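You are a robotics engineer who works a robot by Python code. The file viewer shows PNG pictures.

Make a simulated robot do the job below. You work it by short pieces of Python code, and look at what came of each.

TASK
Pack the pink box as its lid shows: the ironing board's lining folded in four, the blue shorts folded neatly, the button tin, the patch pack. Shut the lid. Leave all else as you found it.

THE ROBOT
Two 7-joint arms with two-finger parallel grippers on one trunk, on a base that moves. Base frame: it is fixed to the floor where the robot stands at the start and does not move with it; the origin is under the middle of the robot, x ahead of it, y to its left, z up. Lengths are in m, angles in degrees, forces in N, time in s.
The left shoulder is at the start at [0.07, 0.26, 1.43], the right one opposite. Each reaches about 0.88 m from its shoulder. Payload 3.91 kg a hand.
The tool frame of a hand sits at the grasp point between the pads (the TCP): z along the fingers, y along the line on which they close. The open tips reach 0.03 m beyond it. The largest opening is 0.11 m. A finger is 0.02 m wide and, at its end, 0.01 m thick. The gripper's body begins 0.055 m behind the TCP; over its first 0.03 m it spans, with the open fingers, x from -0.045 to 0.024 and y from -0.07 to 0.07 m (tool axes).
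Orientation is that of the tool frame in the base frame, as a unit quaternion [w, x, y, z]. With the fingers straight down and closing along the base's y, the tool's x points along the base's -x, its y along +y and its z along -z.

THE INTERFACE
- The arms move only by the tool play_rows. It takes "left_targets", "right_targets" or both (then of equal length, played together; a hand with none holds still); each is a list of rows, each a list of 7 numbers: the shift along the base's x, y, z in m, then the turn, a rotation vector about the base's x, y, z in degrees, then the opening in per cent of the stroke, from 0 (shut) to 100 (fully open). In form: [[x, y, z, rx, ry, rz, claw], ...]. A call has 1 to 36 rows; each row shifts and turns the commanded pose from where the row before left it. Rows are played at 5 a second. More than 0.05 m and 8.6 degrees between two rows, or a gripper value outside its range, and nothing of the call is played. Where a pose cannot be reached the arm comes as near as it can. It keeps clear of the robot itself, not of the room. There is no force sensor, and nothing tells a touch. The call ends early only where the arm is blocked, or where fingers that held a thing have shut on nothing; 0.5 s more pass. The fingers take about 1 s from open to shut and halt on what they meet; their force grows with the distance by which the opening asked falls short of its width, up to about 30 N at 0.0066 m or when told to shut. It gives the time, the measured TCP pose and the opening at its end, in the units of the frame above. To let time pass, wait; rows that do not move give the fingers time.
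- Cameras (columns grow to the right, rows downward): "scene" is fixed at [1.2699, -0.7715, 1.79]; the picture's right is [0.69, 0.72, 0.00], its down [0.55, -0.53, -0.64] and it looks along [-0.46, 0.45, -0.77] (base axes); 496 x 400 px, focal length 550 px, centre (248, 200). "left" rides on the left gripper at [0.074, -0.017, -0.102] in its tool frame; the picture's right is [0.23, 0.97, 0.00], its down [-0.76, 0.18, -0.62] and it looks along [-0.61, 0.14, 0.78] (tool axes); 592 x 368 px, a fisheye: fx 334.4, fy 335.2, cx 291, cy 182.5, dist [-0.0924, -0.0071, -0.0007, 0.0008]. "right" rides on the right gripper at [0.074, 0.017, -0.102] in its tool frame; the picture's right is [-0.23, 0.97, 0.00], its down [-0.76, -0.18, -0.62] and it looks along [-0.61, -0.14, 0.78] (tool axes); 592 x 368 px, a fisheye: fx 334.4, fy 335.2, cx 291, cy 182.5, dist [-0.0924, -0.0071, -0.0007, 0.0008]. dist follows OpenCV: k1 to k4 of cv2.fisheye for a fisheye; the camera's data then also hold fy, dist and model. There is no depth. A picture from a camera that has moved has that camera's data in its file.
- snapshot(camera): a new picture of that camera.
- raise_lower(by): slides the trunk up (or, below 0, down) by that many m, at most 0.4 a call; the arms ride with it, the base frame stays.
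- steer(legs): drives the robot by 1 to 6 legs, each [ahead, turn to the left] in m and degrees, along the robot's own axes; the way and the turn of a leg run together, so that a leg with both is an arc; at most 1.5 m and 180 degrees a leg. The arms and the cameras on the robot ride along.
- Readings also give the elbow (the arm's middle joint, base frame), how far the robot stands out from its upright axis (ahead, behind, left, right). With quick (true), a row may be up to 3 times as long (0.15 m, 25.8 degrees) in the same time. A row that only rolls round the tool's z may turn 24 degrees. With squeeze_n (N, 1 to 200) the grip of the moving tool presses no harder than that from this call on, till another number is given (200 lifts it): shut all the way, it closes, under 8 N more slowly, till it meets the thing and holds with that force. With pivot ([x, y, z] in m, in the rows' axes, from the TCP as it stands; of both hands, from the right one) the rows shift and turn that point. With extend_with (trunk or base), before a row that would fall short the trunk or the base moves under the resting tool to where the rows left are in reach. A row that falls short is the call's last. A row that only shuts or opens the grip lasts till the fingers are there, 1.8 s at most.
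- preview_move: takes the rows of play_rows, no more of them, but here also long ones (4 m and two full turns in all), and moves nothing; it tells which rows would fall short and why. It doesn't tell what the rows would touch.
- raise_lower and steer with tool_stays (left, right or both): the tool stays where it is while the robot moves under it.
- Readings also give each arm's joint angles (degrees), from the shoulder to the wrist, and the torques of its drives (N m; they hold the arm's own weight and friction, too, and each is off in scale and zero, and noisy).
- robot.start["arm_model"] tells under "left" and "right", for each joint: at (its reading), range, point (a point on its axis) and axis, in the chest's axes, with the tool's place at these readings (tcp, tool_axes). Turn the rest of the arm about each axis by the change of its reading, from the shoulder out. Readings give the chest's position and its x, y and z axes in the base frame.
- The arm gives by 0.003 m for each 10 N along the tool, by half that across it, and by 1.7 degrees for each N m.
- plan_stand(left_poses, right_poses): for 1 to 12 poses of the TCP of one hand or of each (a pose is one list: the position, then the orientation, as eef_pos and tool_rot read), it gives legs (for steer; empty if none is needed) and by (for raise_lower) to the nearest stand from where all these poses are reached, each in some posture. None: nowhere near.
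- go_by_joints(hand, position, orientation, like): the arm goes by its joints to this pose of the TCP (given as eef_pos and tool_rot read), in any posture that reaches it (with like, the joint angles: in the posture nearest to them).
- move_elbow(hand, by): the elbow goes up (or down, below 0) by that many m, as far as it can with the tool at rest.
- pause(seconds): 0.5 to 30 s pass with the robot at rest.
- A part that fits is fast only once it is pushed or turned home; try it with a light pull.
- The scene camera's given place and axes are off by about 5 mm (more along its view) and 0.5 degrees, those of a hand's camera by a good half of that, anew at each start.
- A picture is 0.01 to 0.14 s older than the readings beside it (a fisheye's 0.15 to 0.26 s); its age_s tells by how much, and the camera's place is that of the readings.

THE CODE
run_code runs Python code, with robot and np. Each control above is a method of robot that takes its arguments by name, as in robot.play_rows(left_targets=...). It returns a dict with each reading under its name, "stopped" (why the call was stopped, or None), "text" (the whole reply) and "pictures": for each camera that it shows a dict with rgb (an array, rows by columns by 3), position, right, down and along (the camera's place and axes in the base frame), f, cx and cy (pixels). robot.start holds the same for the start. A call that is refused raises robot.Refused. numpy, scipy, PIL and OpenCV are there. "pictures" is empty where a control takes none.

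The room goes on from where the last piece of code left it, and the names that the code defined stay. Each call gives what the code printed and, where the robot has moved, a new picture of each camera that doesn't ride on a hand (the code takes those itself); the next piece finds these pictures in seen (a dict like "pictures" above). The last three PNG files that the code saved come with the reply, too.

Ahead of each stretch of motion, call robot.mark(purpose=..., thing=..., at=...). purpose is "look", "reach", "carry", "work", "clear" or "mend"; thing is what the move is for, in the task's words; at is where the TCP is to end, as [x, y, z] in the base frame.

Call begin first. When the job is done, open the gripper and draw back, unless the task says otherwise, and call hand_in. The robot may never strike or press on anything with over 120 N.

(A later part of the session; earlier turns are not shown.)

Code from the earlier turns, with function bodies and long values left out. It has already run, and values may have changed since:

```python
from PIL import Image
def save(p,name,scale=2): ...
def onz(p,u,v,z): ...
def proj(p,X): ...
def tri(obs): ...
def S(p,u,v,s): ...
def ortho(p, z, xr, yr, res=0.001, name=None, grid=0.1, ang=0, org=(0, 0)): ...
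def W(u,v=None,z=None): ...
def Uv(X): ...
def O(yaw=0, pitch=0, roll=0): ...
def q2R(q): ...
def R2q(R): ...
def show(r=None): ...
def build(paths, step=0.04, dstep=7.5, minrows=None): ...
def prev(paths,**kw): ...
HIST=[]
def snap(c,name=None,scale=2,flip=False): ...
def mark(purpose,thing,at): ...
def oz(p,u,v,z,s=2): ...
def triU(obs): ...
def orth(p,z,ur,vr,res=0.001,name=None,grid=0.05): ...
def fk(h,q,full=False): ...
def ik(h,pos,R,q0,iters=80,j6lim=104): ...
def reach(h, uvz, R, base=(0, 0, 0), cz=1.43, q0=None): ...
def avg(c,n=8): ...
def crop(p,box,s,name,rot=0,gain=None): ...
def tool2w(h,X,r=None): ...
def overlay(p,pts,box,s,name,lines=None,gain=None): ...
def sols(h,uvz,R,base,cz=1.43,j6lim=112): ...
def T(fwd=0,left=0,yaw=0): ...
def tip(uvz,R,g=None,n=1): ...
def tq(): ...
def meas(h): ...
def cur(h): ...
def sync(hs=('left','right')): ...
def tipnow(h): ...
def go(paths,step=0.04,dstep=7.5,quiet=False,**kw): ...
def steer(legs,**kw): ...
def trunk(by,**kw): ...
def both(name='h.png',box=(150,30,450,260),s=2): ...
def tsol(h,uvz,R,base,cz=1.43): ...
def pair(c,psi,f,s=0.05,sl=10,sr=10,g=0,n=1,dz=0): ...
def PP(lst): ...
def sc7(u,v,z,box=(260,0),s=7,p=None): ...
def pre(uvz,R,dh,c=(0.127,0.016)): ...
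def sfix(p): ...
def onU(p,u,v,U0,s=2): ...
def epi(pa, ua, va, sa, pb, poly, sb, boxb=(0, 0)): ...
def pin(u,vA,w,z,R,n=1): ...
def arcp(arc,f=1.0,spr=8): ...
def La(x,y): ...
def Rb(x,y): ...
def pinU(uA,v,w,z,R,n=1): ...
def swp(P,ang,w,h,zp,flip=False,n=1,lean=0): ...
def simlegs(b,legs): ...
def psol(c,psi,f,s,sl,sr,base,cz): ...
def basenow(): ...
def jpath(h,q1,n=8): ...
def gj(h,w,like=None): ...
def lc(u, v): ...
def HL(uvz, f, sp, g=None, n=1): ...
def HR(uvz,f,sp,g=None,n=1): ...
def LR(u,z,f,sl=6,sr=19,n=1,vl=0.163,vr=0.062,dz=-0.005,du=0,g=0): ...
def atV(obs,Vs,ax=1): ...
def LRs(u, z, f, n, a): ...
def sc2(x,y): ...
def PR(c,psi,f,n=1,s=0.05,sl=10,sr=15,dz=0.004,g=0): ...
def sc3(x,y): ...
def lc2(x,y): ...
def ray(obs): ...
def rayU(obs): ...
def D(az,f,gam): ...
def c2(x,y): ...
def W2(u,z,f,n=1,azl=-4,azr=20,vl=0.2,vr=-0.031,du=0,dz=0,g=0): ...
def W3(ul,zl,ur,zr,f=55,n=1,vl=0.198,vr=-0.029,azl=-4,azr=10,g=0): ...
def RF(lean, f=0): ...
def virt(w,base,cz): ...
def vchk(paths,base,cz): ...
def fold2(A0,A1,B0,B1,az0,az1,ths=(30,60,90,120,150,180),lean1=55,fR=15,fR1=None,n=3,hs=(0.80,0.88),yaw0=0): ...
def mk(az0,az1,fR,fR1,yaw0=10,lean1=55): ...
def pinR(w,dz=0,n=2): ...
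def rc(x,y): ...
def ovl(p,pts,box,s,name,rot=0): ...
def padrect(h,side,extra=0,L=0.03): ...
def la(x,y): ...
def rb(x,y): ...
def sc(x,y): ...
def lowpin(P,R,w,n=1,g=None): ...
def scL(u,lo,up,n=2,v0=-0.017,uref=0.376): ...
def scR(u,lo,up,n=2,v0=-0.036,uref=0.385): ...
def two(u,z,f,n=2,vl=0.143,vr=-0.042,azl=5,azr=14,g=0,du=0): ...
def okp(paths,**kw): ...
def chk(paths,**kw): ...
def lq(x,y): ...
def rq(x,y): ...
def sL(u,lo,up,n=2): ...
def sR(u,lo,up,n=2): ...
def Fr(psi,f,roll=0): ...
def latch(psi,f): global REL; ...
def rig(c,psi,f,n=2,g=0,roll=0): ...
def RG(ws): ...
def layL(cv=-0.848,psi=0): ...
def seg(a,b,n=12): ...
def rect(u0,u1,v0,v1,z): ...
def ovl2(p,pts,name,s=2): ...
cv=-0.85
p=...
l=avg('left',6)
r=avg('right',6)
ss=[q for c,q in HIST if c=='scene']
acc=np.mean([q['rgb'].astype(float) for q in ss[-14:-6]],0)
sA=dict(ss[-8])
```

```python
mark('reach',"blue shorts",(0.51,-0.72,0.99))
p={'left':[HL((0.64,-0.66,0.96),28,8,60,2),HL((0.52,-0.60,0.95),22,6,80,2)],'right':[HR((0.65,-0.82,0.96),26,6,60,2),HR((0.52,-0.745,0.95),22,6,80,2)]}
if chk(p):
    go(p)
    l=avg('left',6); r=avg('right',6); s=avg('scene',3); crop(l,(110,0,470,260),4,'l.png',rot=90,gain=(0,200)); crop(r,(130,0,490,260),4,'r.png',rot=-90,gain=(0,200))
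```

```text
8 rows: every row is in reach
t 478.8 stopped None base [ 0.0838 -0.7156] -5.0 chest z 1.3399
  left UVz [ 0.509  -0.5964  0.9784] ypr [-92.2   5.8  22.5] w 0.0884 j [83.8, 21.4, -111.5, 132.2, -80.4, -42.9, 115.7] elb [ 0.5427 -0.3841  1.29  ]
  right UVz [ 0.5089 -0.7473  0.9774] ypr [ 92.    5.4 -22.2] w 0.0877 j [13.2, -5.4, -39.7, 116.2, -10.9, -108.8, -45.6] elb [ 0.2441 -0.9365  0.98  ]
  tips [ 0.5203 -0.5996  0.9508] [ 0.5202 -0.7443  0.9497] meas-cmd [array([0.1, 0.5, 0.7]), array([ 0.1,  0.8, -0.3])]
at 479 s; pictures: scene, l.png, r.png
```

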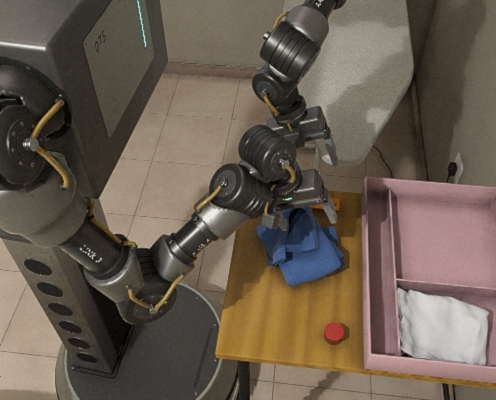

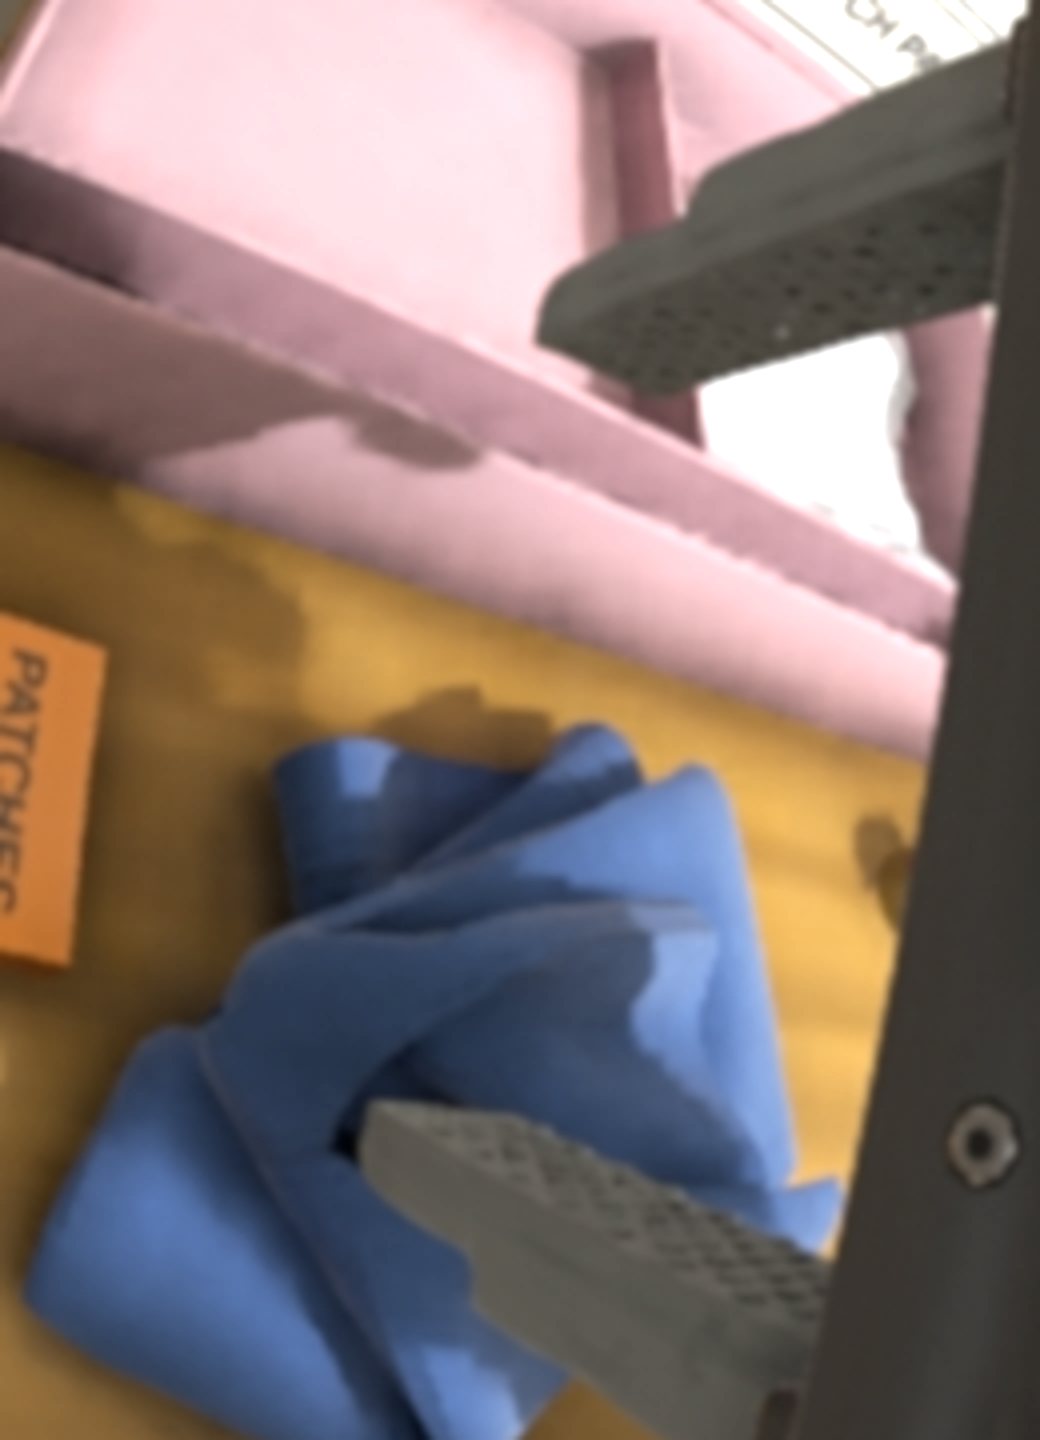

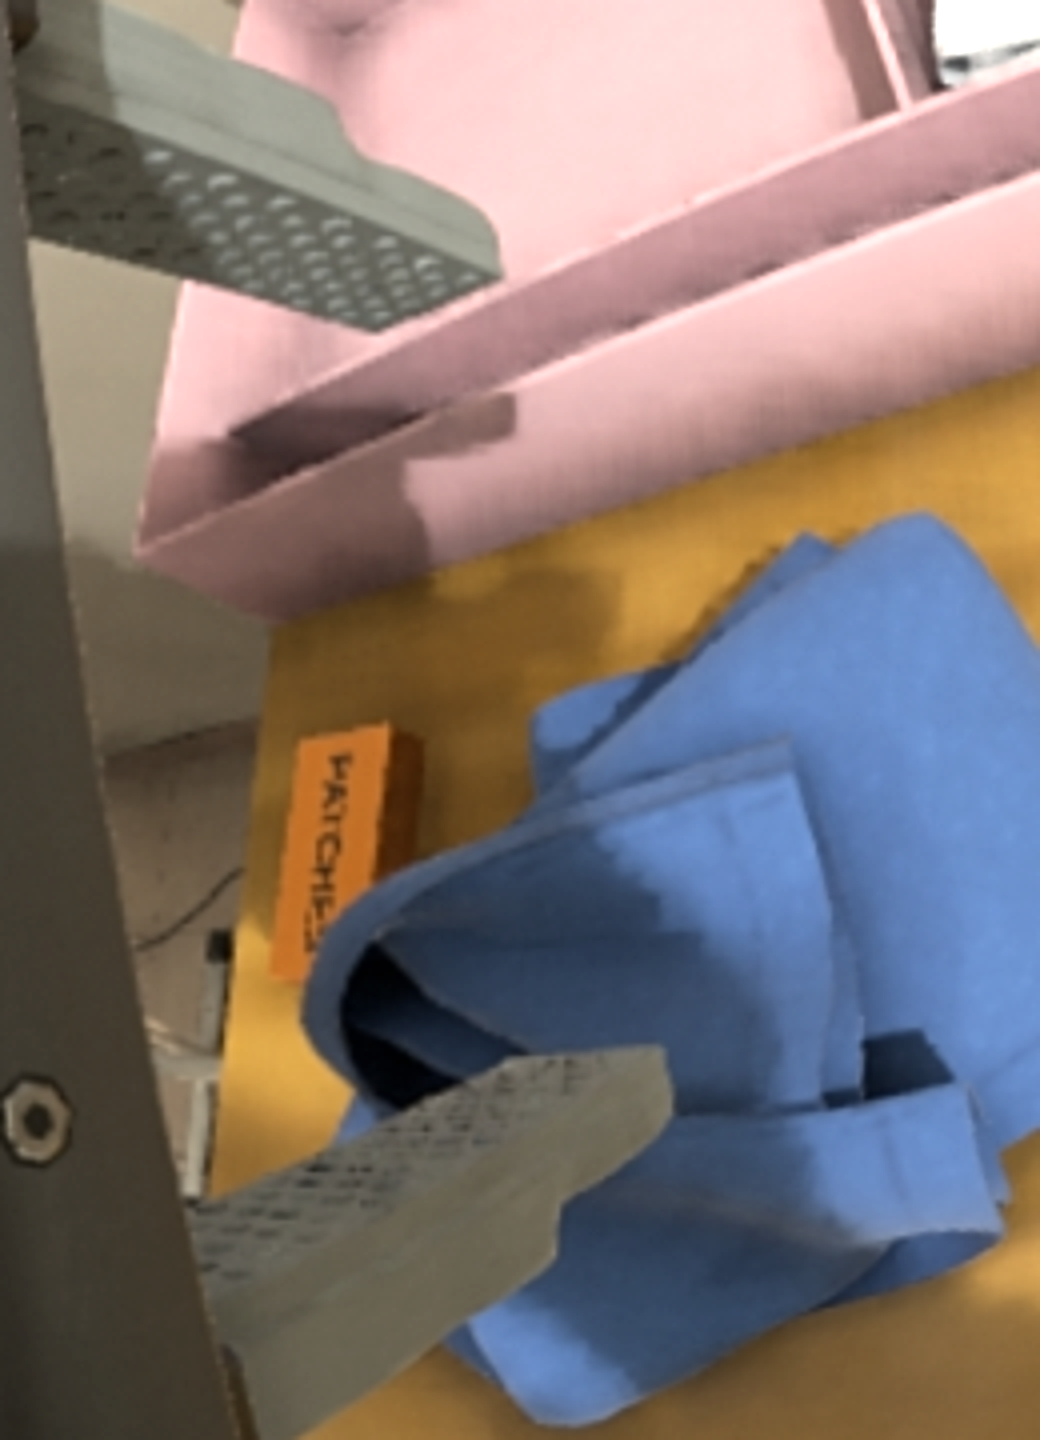

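```python
l=avg('left',16); r=avg('right',16)
def gam(p,box,s,name,rot,g=0.6,hi=190):
    im=Image.fromarray(p['rgb']).crop(box); im=im.resize((im.width*s,im.height*s),Image.BICUBIC)
    a=np.clip(np.asarray(im).astype(float)/hi,0,1)**g*255; Image.fromarray(a.astype(np.uint8)).rotate(rot,expand=True).save(name)
gam(l,(90,0,300,215),6,'l.png',90); gam(r,(250,0,495,190),6,'r.png',-90)
```

```text
at 479 s; pictures: l.png, r.png
```

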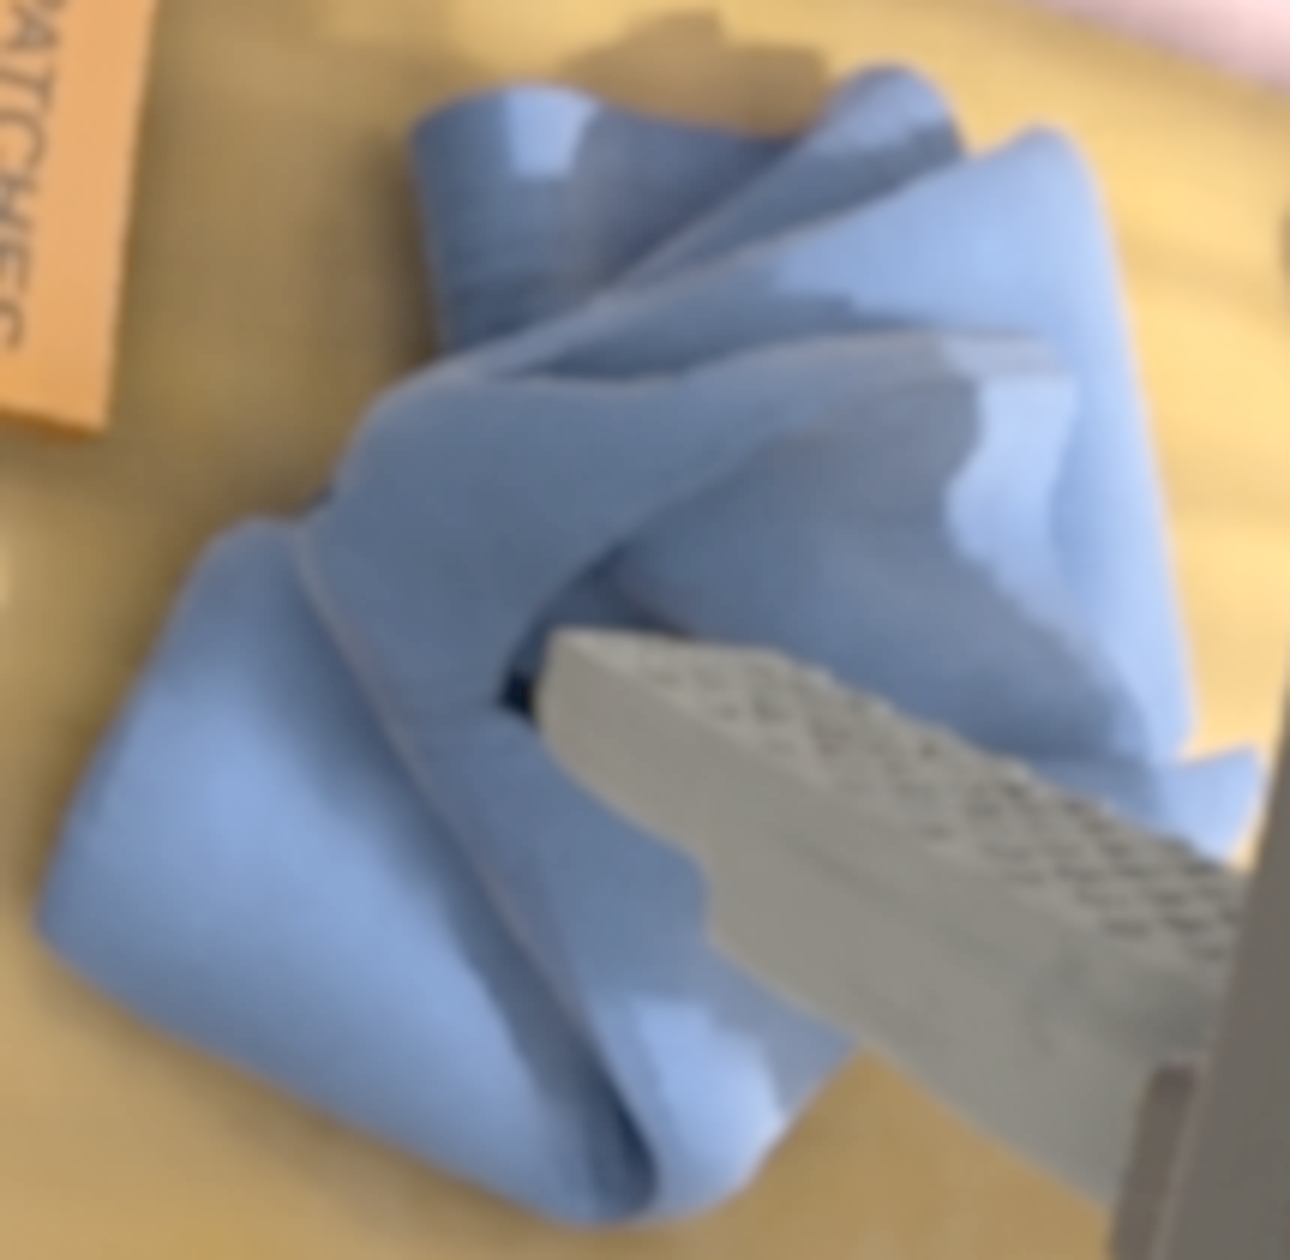

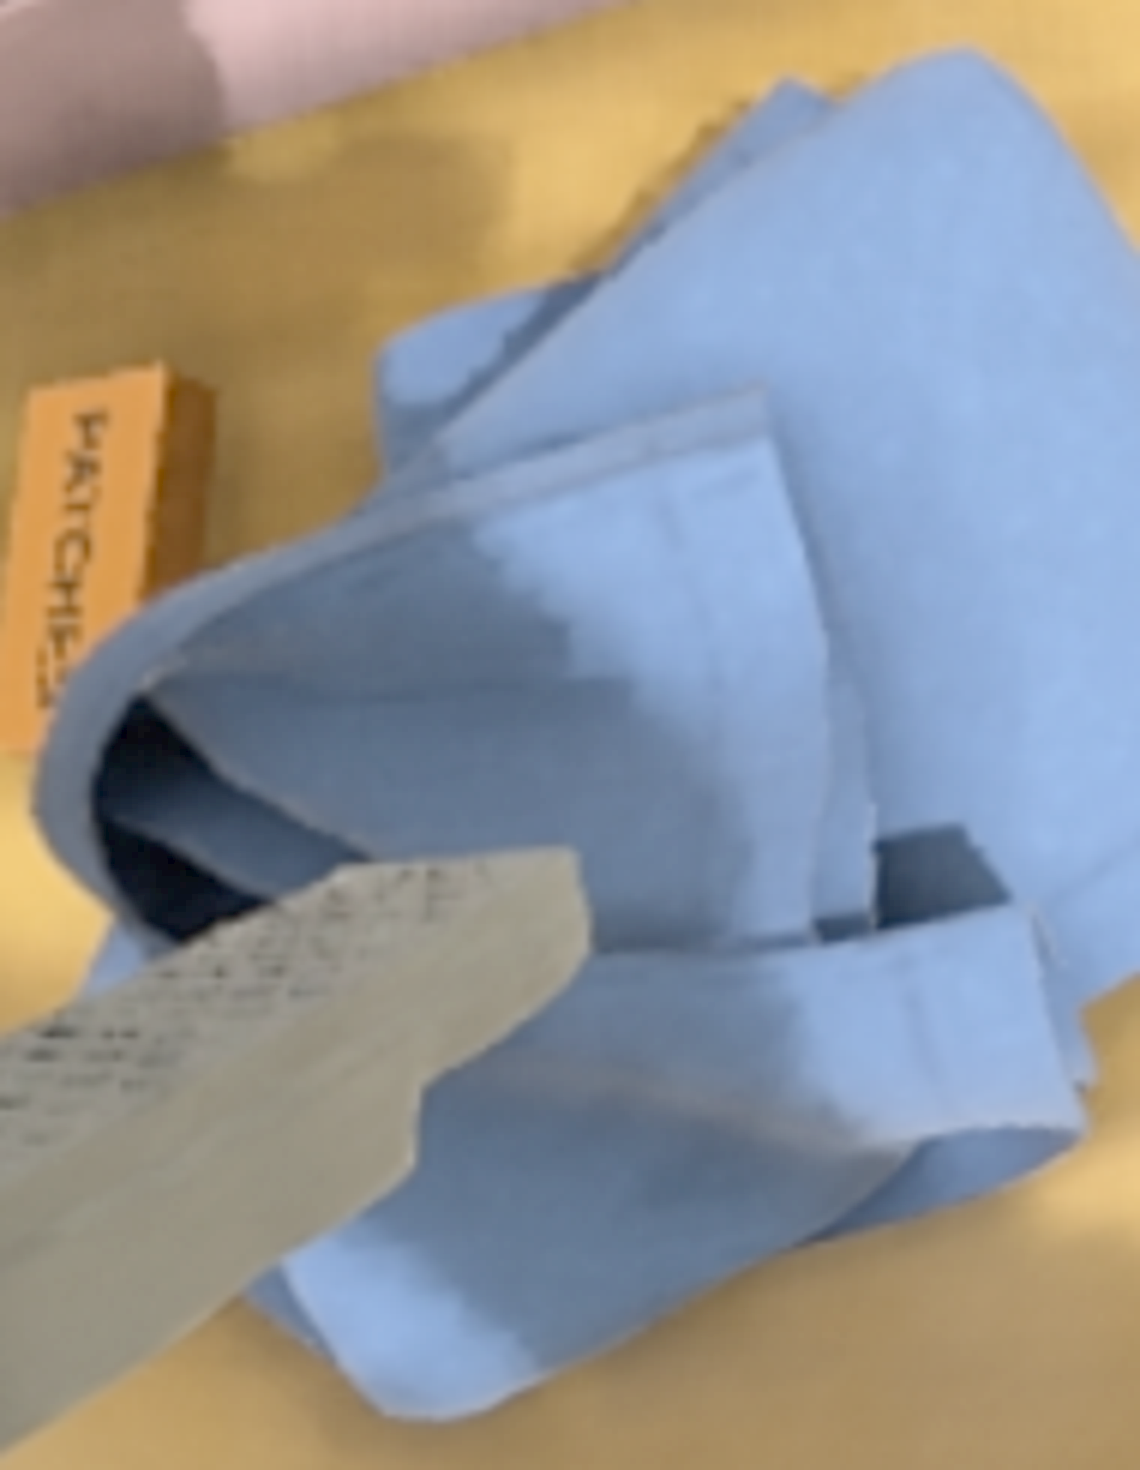

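```python
def lq(x,y): return (l,90+(1260-y)/6-0.5,x/6-0.5)
def rq(x,y): return (r,250+y/6-0.5,(1140-x)/6-0.5)
def sq(x,y,p=None): return (p or sA,245+x/11-0.5,190+y/11-0.5)
print('A',triU([lq(1045,338),rq(765,385)]),'A2',triU([lq(1075,372),rq(770,440)]))
print('patch far',triU([S(l,2*(110+(1440-650)/4),2*105/4,2),rq(162,363)]))
print('A scene raw',triU([rq(770,440),sq(772,640)]),triU([rq(770,440),sq(772,640,sfix(sA))]))
print('ridge',triU([lq(1255,750),rq(1030,908)]))
print('B raw',triU([rq(915,1145),sq(305,812)]),triU([rq(915,1145),sq(305,812,sfix(sA))]))
print('loop',triU([rq(1085,1130),sq(440,765)]))
print('near bend',triU([lq(670,1210),rq(420,1415)]))
print('far corner',triU([lq(1055,128),rq(960,45)]))
print('bump',triU([lq(500,690),rq(95,790)]))
orth(r,0.83,(0.38,0.66),(-0.82,-0.52),0.0003,'or.png'); orth(sA,0.83,(0.38,0.66),(-0.82,-0.52),0.0003,'os.png')
```

```text
A (array([ 0.5436, -0.7312,  0.8493]), [0.0003, 0.0003]) A2 (array([ 0.5362, -0.7331,  0.8528]), [0.0008, 0.0008])
patch far (array([ 0.5872, -0.5935,  0.8139]), [0.0001, 0.0001])
A scene raw (array([ 0.5504, -0.7143,  0.8201]), [0.0036, 0.0036]) (array([ 0.5338, -0.7353,  0.8517]), [0.0028, 0.0028])
ridge (array([ 0.4758, -0.7663,  0.8528]), [0.0001, 0.0001])
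B raw (array([ 0.4555, -0.7196,  0.759 ]), [0.0083, 0.0083]) (array([ 0.4459, -0.7111,  0.7376]), [0.0006, 0.0006])
loop (array([ 0.4706, -0.7833,  0.8772]), [0.0193, 0.0193])
near bend (array([ 0.408 , -0.6687,  0.8177]), [0.001, 0.001])
far corner (array([ 0.5914, -0.757 ,  0.8323]), [0.0006, 0.0006])
bump (array([ 0.4915, -0.6287,  0.8555]), [0.0085, 0.0085])
at 479 s; pictures: or.png, os.png
```

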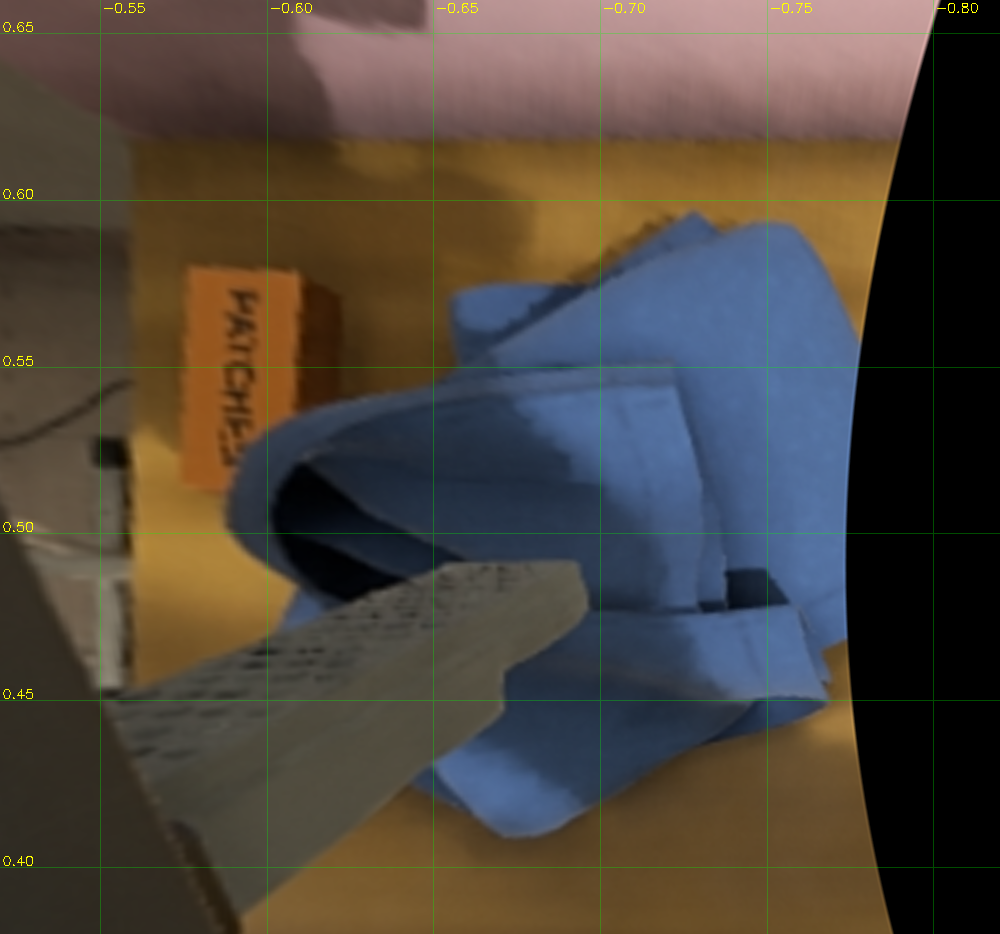

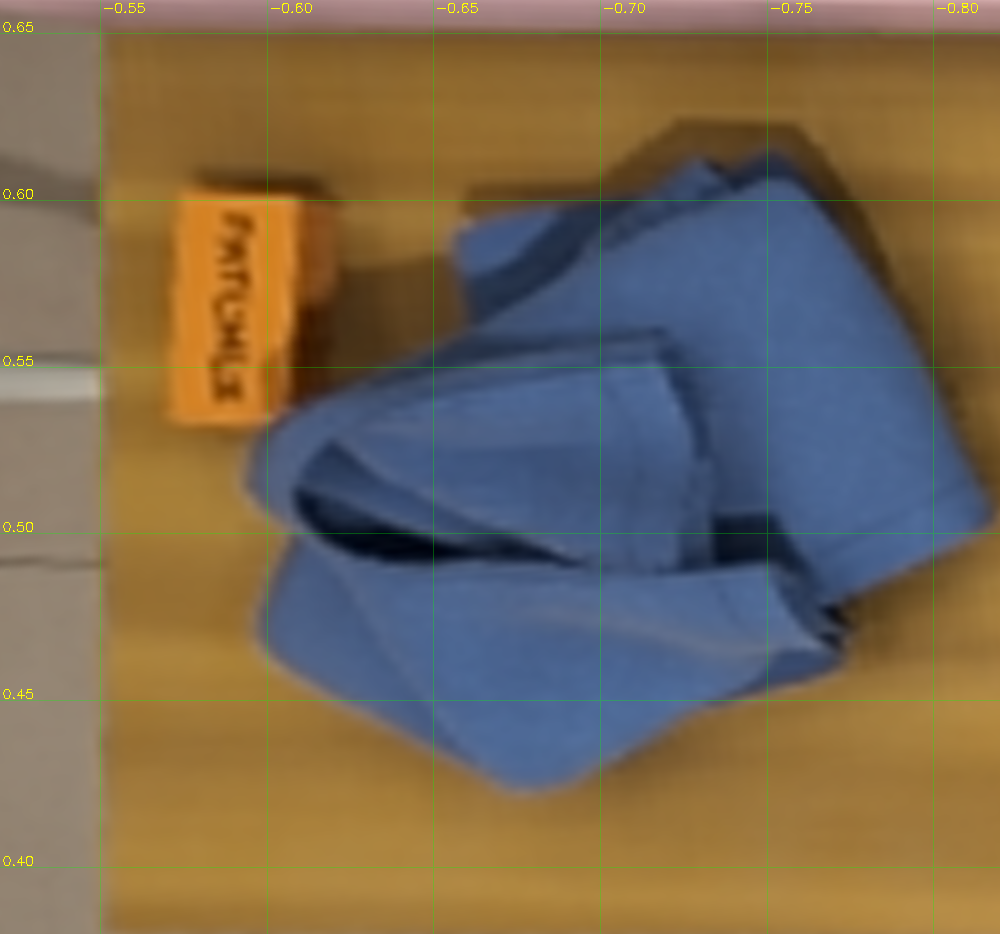

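```python
print('B',triU([rq(1085,1130),sq(305,812,sfix(sA))]))
rA,lA=r,l
for R_ in(D(15,55,90),D(25,55,90),D(30,50,90),D(15,40,90)):
    p={'right':[tip((0.425,-0.775,0.875),R_,50,2),tip((0.465,-0.75,0.83),R_,50)]}
    print(okp(p)[1][:250])
```

```text
B (array([ 0.4483, -0.7653,  0.8194]), [0.0012, 0.0012])
7 rows: every row is in reach
8 rows: every row is in reach
8 rows: right hand would fall short: row 8 (row 8: joint 3, 5 at its end (1 is at the shoulder); short by 0.031 m and 0.0 degrees; another posture of the arm reaches the last pose; with extend_with the robot looks for a place from which the rows are 
6 rows: every row is in reach
at 479 s; pictures: scene
```

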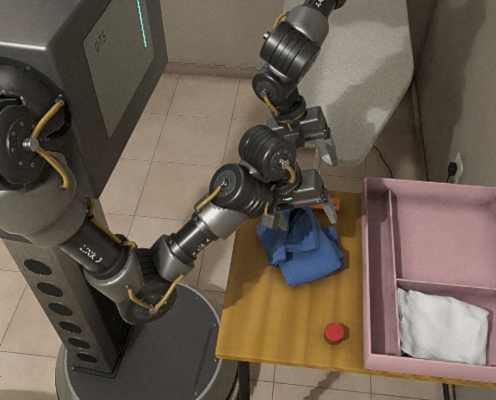

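```python
mark('reach',"blue shorts",(0.405,-0.775,0.875))
go({'right':[tip((0.425,-0.765,0.86),D(15,55,90),55,3)]})
r=avg('right',12); l=avg('left',8); gam(r,(230,0,470,200),6,'r.png',-90); gam(l,(60,0,300,215),5,'l.png',90)
```

```text
t 481.0 stopped None base [ 0.0838 -0.7157] -5.0 chest z 1.3394
  left UVz [ 0.509  -0.5964  0.9775] ypr [-92.2   5.6  22.3] w 0.0884 j [83.8, 21.4, -111.5, 132.2, -80.4, -42.7, 115.6] elb [ 0.5434 -0.3833  1.289 ]
  right UVz [ 0.4011 -0.7709  0.8769] ypr [104.8  -0.  -54.9] w 0.0607 j [53.6, 4.7, -125.8, 117.0, -51.0, -105.1, 72.3] elb [ 0.4232 -1.0133  1.1   ]
  tips [ 0.5202 -0.5995  0.9499] [ 0.4248 -0.7646  0.8597] meas-cmd [array([ 0.1,  0.5, -0.2]), array([-0.2,  0.5, -0.3])]
at 481 s; pictures: scene, r.png, l.png
```

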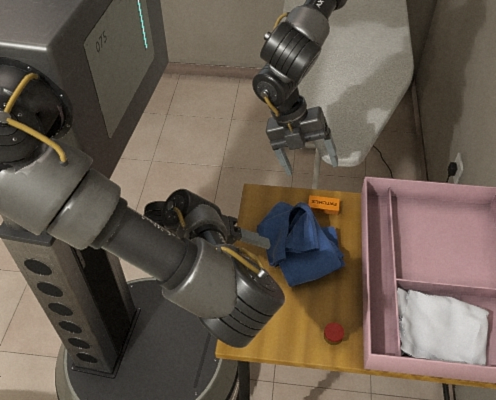

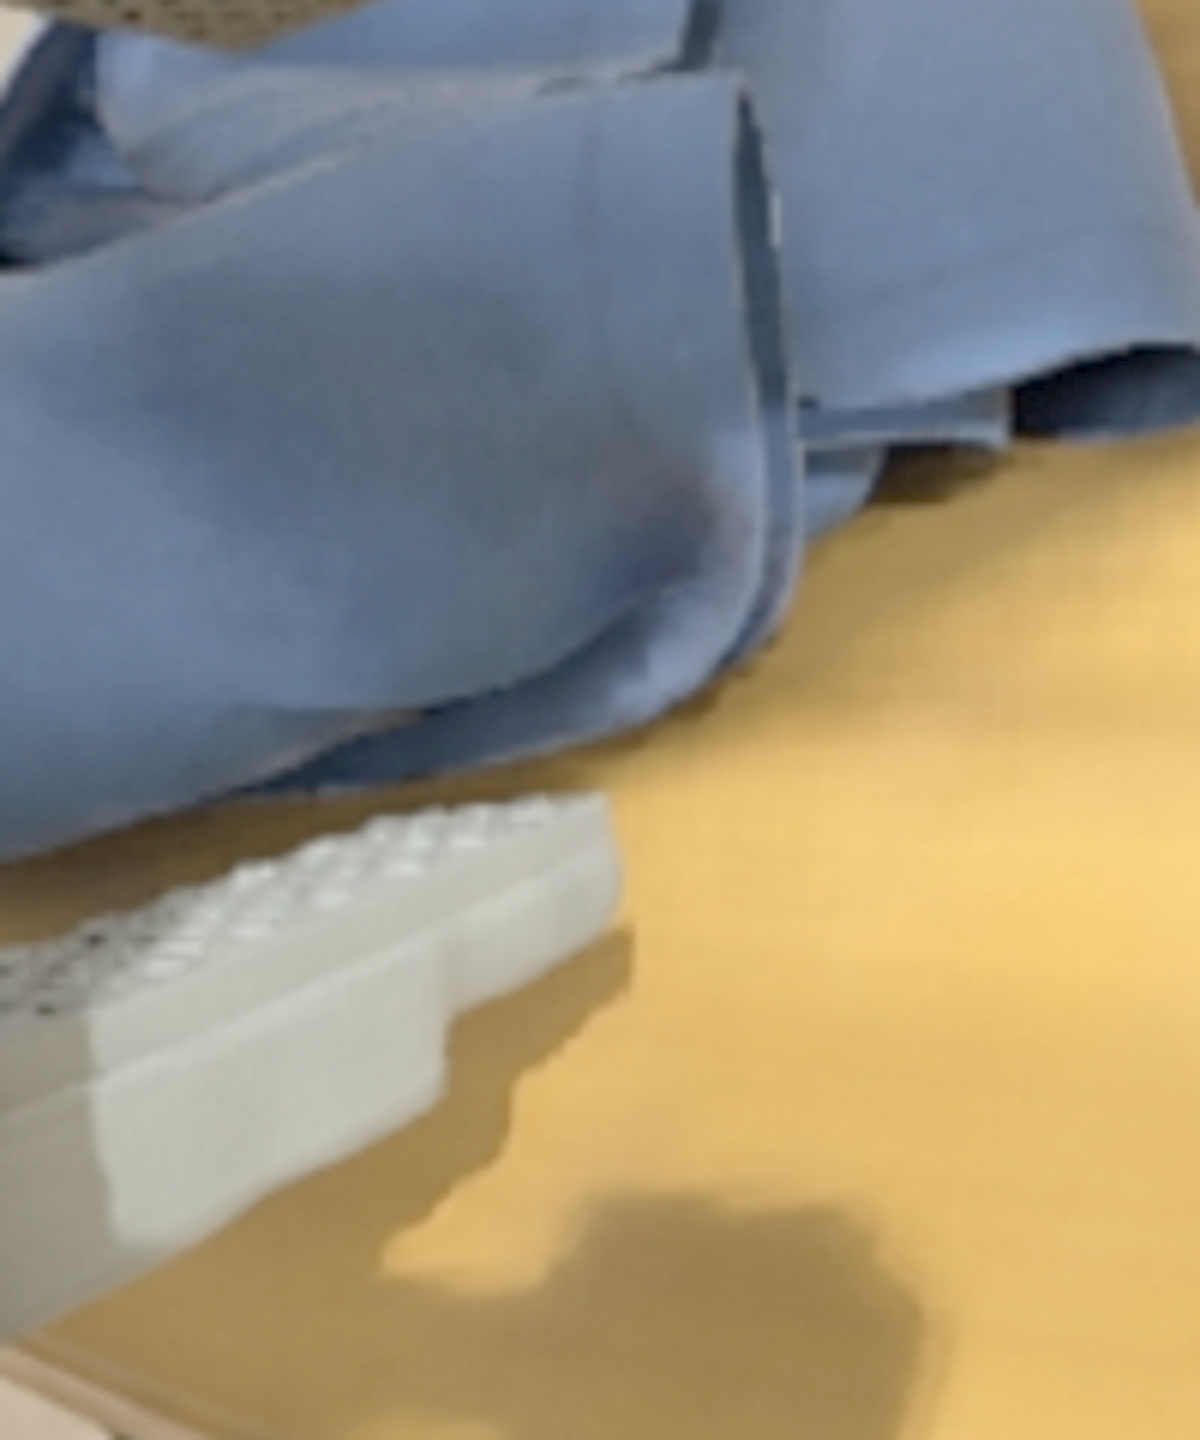

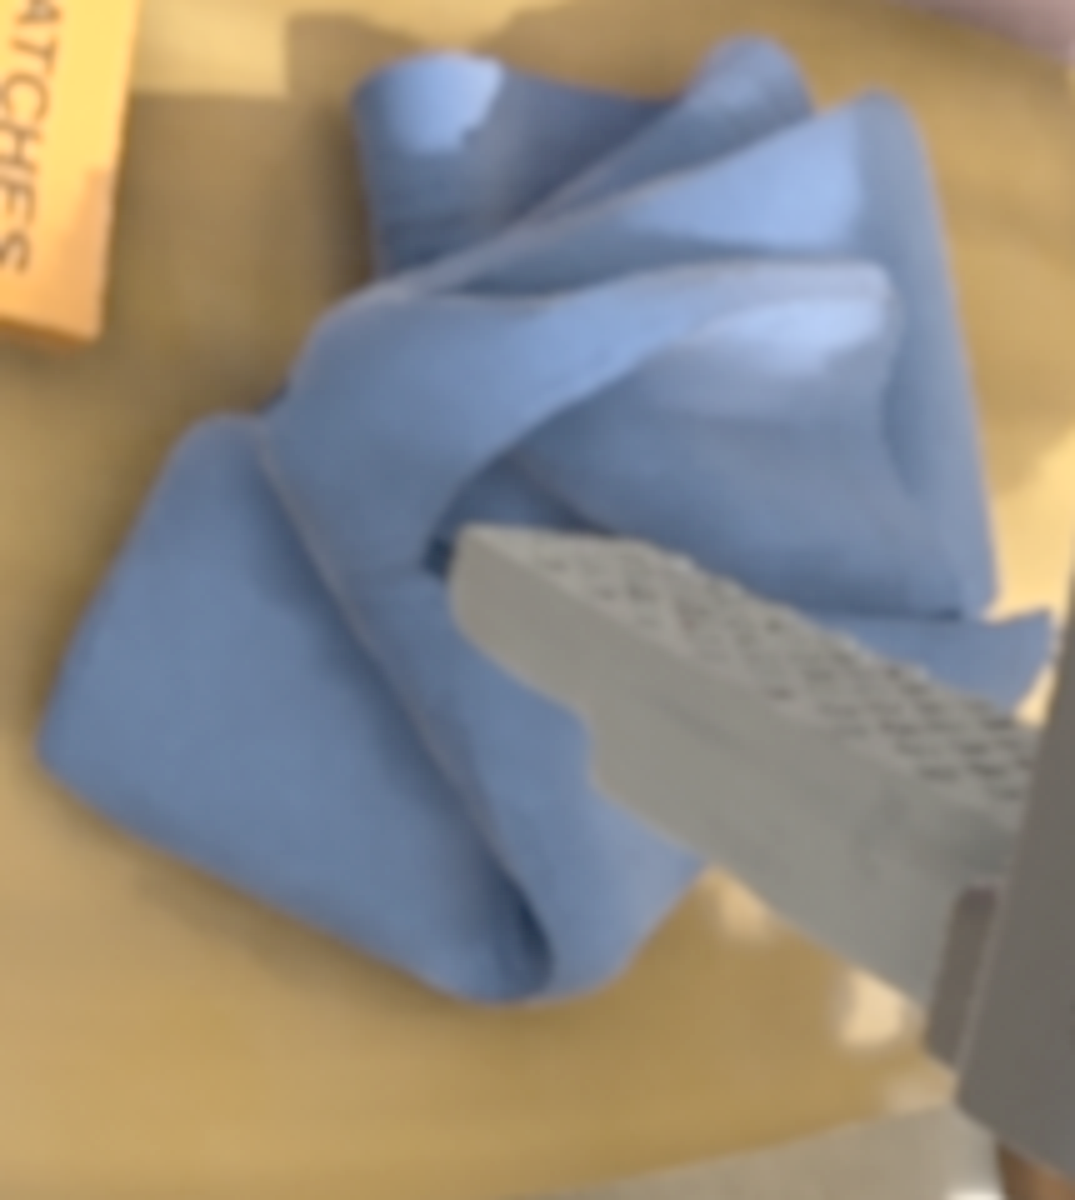

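```python
def rq2(x,y): return (r,230+y/6-0.5,(1200-x)/6-0.5)
print('C',triU([rq2(740,75),(rA,250+908/6-0.5,(1140-1030)/6-0.5)]))
print('waist?',triU([rq2(1005,440),(rA,250+1085/6-0.5,(1140-1097)/6-0.5)]))
Rg=D(10,14,90)
pre=[tip((0.452,-0.757,0.885),D(12,35,90),42,2),tip((0.474,-0.751,0.872),Rg,38,2),tip((0.476,-0.751,0.833),Rg,38,3),tip((0.476,-0.751,0.833),Rg,0,5)]
for up in([tip((0.49,-0.755,0.95),D(10,20,90),0),tip((0.52,-0.76,1.10),D(15,55,90),0),tip((0.53,-0.76,1.36),D(25,88,90),0)],
          [tip((0.49,-0.755,0.95),D(30,25,90),0),tip((0.52,-0.76,1.10),D(50,55,90),0),tip((0.53,-0.76,1.36),D(60,88,90),0)],
          [tip((0.49,-0.755,0.95),D(40,25,50),0),tip((0.52,-0.76,1.10),D(60,55,20),0),tip((0.53,-0.76,1.36),D(70,80,0),0)]):
    Lp=[tip((0.53,-0.52,0.99),D(-20,35,-90),80)]*7
    print(okp({'right':pre+up,'left':Lp})[1][:300])
```

```text
C (array([ 0.4763, -0.7681,  0.8549]), [0.0012, 0.0012])
waist? (array([ 0.4592, -0.7792,  0.8236]), [0.0118, 0.0118])
29 rows: right hand would fall short: row 24, 25, 26, 27, 28, 29 (row 24: the arm would meet the robot's body; short by 0.029 m and 4.0 degrees; the last pose is in reach with the trunk moved by -0.15 m; with extend_with the robot looks for a place from which the rows are in reach)
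30 rows: right hand would fall short: row 26, 27, 28, 29, 30 (row 26: joint 4, 6 at its end (1 is at the shoulder); short by 0.035 m and 5.0 degrees; another posture of the arm reaches the last pose; with extend_with the robot looks for a place from which the rows are in reach)
29 rows: right hand would fall short: row 21, 22, 23, 24, 25, 26, 27, 28, 29 (row 21: joint 5, 6 at its end (1 is at the shoulder); short by 0.011 m and 2.0 degrees; another posture of the arm reaches the last pose; with extend_with the robot looks for a place from which the rows are in reach)
at 481 s; pictures: scene
```

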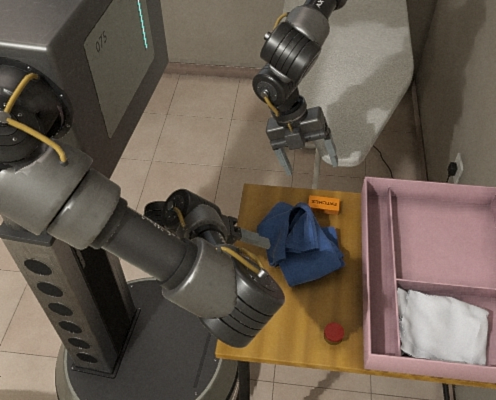

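```python
for up in([tip((0.49,-0.755,0.95),D(10,20,90),0),tip((0.53,-0.76,1.08),D(15,55,90),0),tip((0.60,-0.77,1.22),D(20,78,90),0),tip((0.66,-0.77,1.32),D(25,88,90),0)],
          [tip((0.49,-0.755,0.95),D(20,25,90),0),tip((0.52,-0.75,1.08),D(35,60,90),0),tip((0.57,-0.73,1.22),D(42,85,90),0),tip((0.62,-0.70,1.32),D(45,95,90),0)]):
    Lp=[tip((0.56,-0.50,1.0),D(-20,40,-90),80)]*(len(pre)+len(up))
    print(okp({'right':pre+up,'left':Lp})[1][:300])
```

```text
30 rows: every row is in reach
31 rows: every row is in reach
at 481 s; pictures: scene
```

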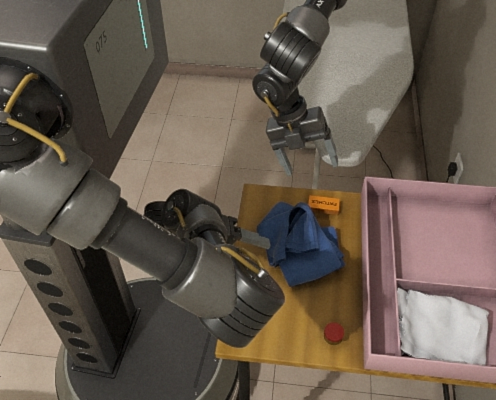

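```python
rB=r
p={'right':[tip((0.445,-0.825,0.85),D(15,55,90),55,3)]}
if chk(p):
    go(p); r=avg('right',16); gam(r,(230,0,440,190),6,'r.png',-90,g=0.5)
```

```text
3 rows: every row is in reach
t 482.0 stopped None base [ 0.0838 -0.7156] -5.0 chest z 1.3399
  left UVz [ 0.509  -0.5964  0.9775] ypr [-92.4   5.6  22.3] w 0.0884 j [83.7, 21.4, -111.5, 132.1, -80.4, -42.8, 115.5] elb [ 0.5427 -0.3841  1.289 ]
  right UVz [ 0.4218 -0.8311  0.8681] ypr [105.    0.1 -55. ] w 0.0607 j [60.4, 6.3, -135.6, 118.0, -58.3, -102.9, 90.1] elb [ 0.4453 -1.029   1.134 ]
  tips [ 0.5203 -0.5996  0.9499] [ 0.4455 -0.8247  0.8509] meas-cmd [array([ 0.2,  0.4, -0.2]), array([0.5, 0.3, 0.9])]
at 482 s; pictures: scene, r.png
```

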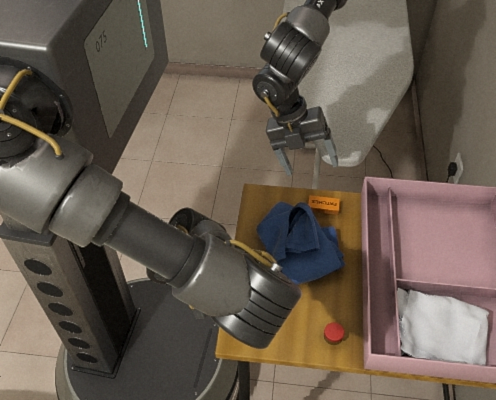

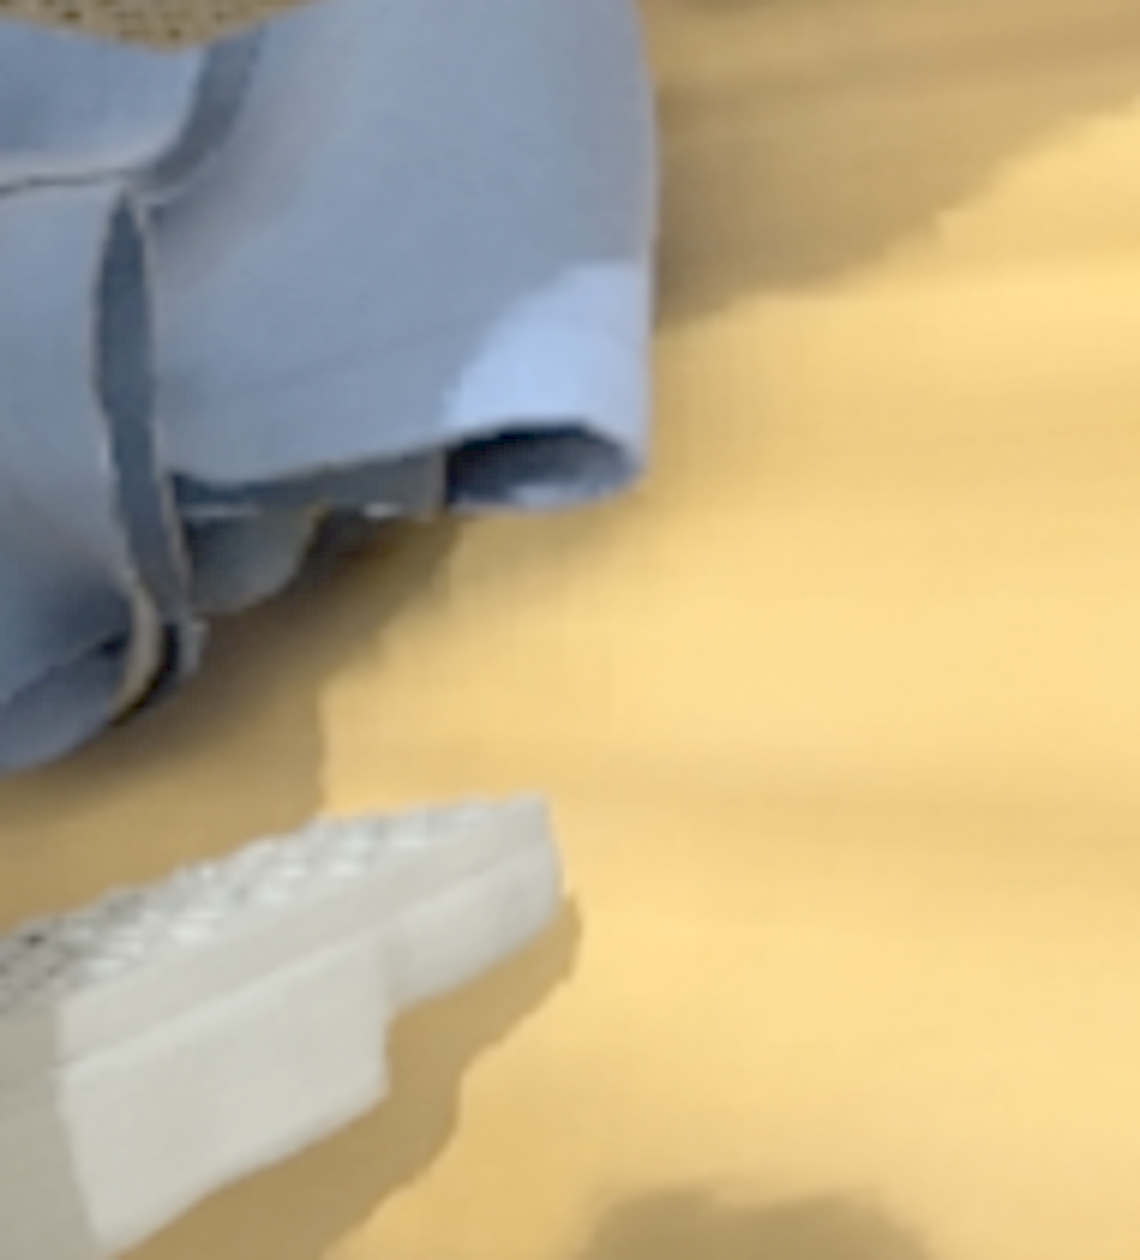

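```python
def rq3(x,y): return (r,230+y/6-0.5,(1140-x)/6-0.5)
def rq2(x,y): return (rB,230+y/6-0.5,(1200-x)/6-0.5)
for nm,a,b in[('inner fold low',(441,510),(1005,442)),('inner fold top',(443,448),(1007,385)),('loop top',(560,420),(1150,343)),('C',(125,190),(740,75)),('under',(315,520),(885,450)),('left top',(180,480),(800,400))]:
    print(nm,triU([rq3(*a),rq2(*b)]))
print('loop end',atV(rq3(642,470),[0.82,0.81,0.80],2),'loop bottom',atV(rq3(540,512),[0.81,0.80,0.795],2))
print('table',triU([S(rA,2*(250+395/6),2*(1140-213)/6,2),S(lA,2*(90+(1260-432)/6),2*105/6,2)]))
```

```text
inner fold low (array([ 0.4984, -0.7697,  0.7944]), [0.0006, 0.0006])
inner fold top (array([ 0.503 , -0.7702,  0.7997]), [0.0011, 0.0011])
loop top (array([ 0.5021, -0.7906,  0.8037]), [0.0007, 0.0007])
C (array([ 0.4871, -0.7625,  0.8503]), [0.0003, 0.0003])
under (array([ 0.4889, -0.7595,  0.8013]), [0.0004, 0.0004])
left top (array([ 0.4716, -0.7636,  0.8214]), [0.0004, 0.0004])
loop end [[0.472, -0.825, 0.82], [0.485, -0.814, 0.81], [0.498, -0.803, 0.8]] loop bottom [[0.479, -0.804, 0.81], [0.491, -0.792, 0.8], [0.497, -0.786, 0.795]]
table (array([ 0.5495, -0.6016,  0.8063]), [0.0302, 0.0302])
at 482 s; pictures: none, as the robot has not moved
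```

```python
fh=np.array([0.883,0.469,0]); nh=np.array([-0.469,0.883,0]); E=np.array([0.492,-0.806,0])
Rg=D(28,8,0); Pin=E+0.047*fh+0.036*nh
def pinS(w,z,n=2,g=None): return tip(Pin-nh*w/2+[0,0,z],Rg,w/0.11*100 if g is None else g,n)
pre=[tip((0.485,-0.80,0.885),D(22,35,50),50,2),pinS(0.052,0.86),pinS(0.052,0.7955,4),pinS(0.03,0.795,3),pinS(0.008,0.795,3,0),pinS(0.008,0.795,3,0)]
ups={'a':[tip((0.52,-0.78,0.92),D(28,14,0),0),tip((0.54,-0.78,1.06),D(25,50,-30),0),tip((0.60,-0.78,1.2),D(22,75,-70),0),tip((0.64,-0.78,1.32),D(25,88,-90),0)],
     'b':[tip((0.52,-0.78,0.92),D(28,14,0),0),tip((0.54,-0.78,1.06),D(25,50,30),0),tip((0.60,-0.78,1.2),D(22,75,70),0),tip((0.64,-0.78,1.32),D(25,88,90),0)]}
Lp=[tip((0.54,-0.50,1.0),D(-20,40,-90),80)]
for k,up in ups.items(): print(k,okp({'right':pre+up,'left':Lp*10})[1][:300])
```

```text
a 48 rows: right hand would fall short: row 2, 7, 8, 9 (row 2: the arm would meet the robot's body; short by 0.014 m and 11.0 degrees; another posture of the arm reaches the last pose; with extend_with the robot looks for a place from which the rows are in reach)
b 47 rows: right hand would fall short: row 2, 7, 8, 10 (row 2: the arm would meet the robot's body; short by 0.014 m and 11.0 degrees; another posture of the arm reaches the last pose; with extend_with the robot looks for a place from which the rows are in reach)
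at 482 s; pictures: scene
```

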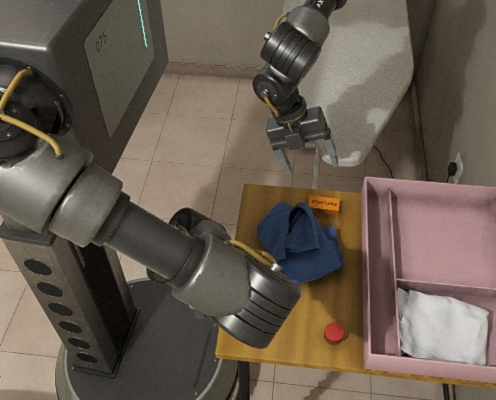

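```python
import inspect
show()
ps=avg('scene',4); save(ps,'s.png',2)
pl=avg('left',4); pr=avg('right',4)
save(pl,'l.png',2); save(pr,'r.png',2)
print(pre); print(ups); print(Lp)
```

```text
t 482.0 stopped None base [ 0.0838 -0.7156] -5.0 chest z 1.3399
  left UVz [ 0.509  -0.5964  0.9775] ypr [-92.4   5.6  22.3] w 0.0884 j [83.7, 21.4, -111.5, 132.1, -80.4, -42.8, 115.5] elb [ 0.5427 -0.3841  1.289 ]
  right UVz [ 0.4218 -0.8311  0.8681] ypr [105.    0.1 -55. ] w 0.0607 j [60.4, 6.3, -135.6, 118.0, -58.3, -102.9, 90.1] elb [ 0.4453 -1.029   1.134 ]
[(array([ 0.469 , -0.8064,  0.9096]), Rotation.from_matrix(array([[ 0.4234, -0.8639,  0.2728],
                            [-0.8275, -0.2463,  0.5045],
                            [-0.3687, -0.4394, -0.8192]])), 50, 2), (array([ 0.5251, -0.7771,  0.8897]), Rotation.from_matrix(array([[-0.3774, -0.9245,  0.053 ],
                            [-0.9155,  0.3811,  0.1287],
                            [-0.1392,  0.    , -0.9903]])), 47.27272727272727, 2), (array([ 0.5251, -0.7771,  0.8252]), Rotation.from_matrix(array([[-0.3774, -0.9245,  0.053 ],
                            [-0.9155,  0.3811,  0.1287],
                            [-0.1392,  0.    , -0.9903]])), 47.27272727272727, 4), (array([ 0.52  , -0.7674,  0.8247]), Rotation.from_matrix(array([[-0.3774, -0.9245,  0.053 ],
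                            [-0.9155,  0.3811,  0.1287],
                            [-0.1392,  0.    , -0.9903]])), 27.27272727272727, 3), (array([ 0.5148, -0.7577,  0.8247]), Rotation.from_matrix(array([[-0.3774, -0.9245,  0.053 ],
                            [-0.9155,  0.3811,  0.1287],
                            [-0.1392,  0.    , -0.9903]])), 0, 3), (array([ 0.5148, -0.7577,  0.8247]), Rotation.from_matrix(array([[-0.3774, -0.9245,  0.053 ],
                            [-0.9155,  0.3811,  0.1287],
                            [-0.1392,  0.    , -0.9903]])), 0, 3)]
{'a': [(array([ 0.5136, -0.7834,  0.9491]), Rotation.from_matrix(array([[-0.3698, -0.9245,  0.0922],
                            [-0.8971,  0.3811,  0.2237],
                            [-0.2419,  0.    , -0.9703]])), 0, 1), (array([ 0.5192, -0.7897,  1.0793]), Rotation.from_matrix(array([[-0.6904, -0.6445,  0.3286],
                            [-0.2884,  0.6618,  0.692 ],
                            [-0.6634,  0.383 , -0.6428]])), 0, 1), (array([ 0.5731, -0.7909,  1.2078]), Rotation.from_matrix(array([[-0.8687, -0.1852,  0.4594],
                            [ 0.3691,  0.3766,  0.8497],
                            [-0.3304,  0.9077, -0.2588]])), 0, 1), (array([ 0.6128, -0.7927,  1.321 ]), Rotation.from_matrix(array([[-0.9033,  0.015 ,  0.4287],
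                            [ 0.4289,  0.0315,  0.9028],
                            [-0.    ,  0.9994, -0.0349]])), 0, 1)], 'b': [(array([ 0.5136, -0.7834,  0.9491]), Rotation.from_matrix(array([[-0.3698, -0.9245,  0.0922],
                            [-0.8971,  0.3811,  0.2237],
                            [-0.2419,  0.    , -0.9703]])), 0, 1), (array([ 0.5192, -0.7897,  1.0793]), Rotation.from_matrix(array([[ 0.2129, -0.9202,  0.3286],
                            [-0.7173,  0.0811,  0.692 ],
                            [-0.6634, -0.383 , -0.6428]])), 0, 1), (array([ 0.5731, -0.7909,  1.2078]), Rotation.from_matrix(array([[ 0.7845, -0.4165,  0.4594],
                            [-0.5248, -0.0513,  0.8497],
                            [-0.3304, -0.9077, -0.2588]])), 0, 1), (array([ 0.6128, -0.7927,  1.321 ]), Rotation.from_matrix(array([[ 0.9033, -0.015 ,  0.4287],
                            [-0.4289, -0.0315,  0.9028],
                            [-0.    , -0.9994, -0.0349]])), 0, 1)]}
[(array([ 0.5219, -0.4934,  1.023 ]), Rotation.from_matrix(array([[-0.3355,  0.7217,  0.6055],
                            [ 0.9421,  0.257 ,  0.2156],
                            [-0.    ,  0.6428, -0.766 ]])), 80, 1)]
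at 482 s; pictures: s.png, l.png, r.png
```

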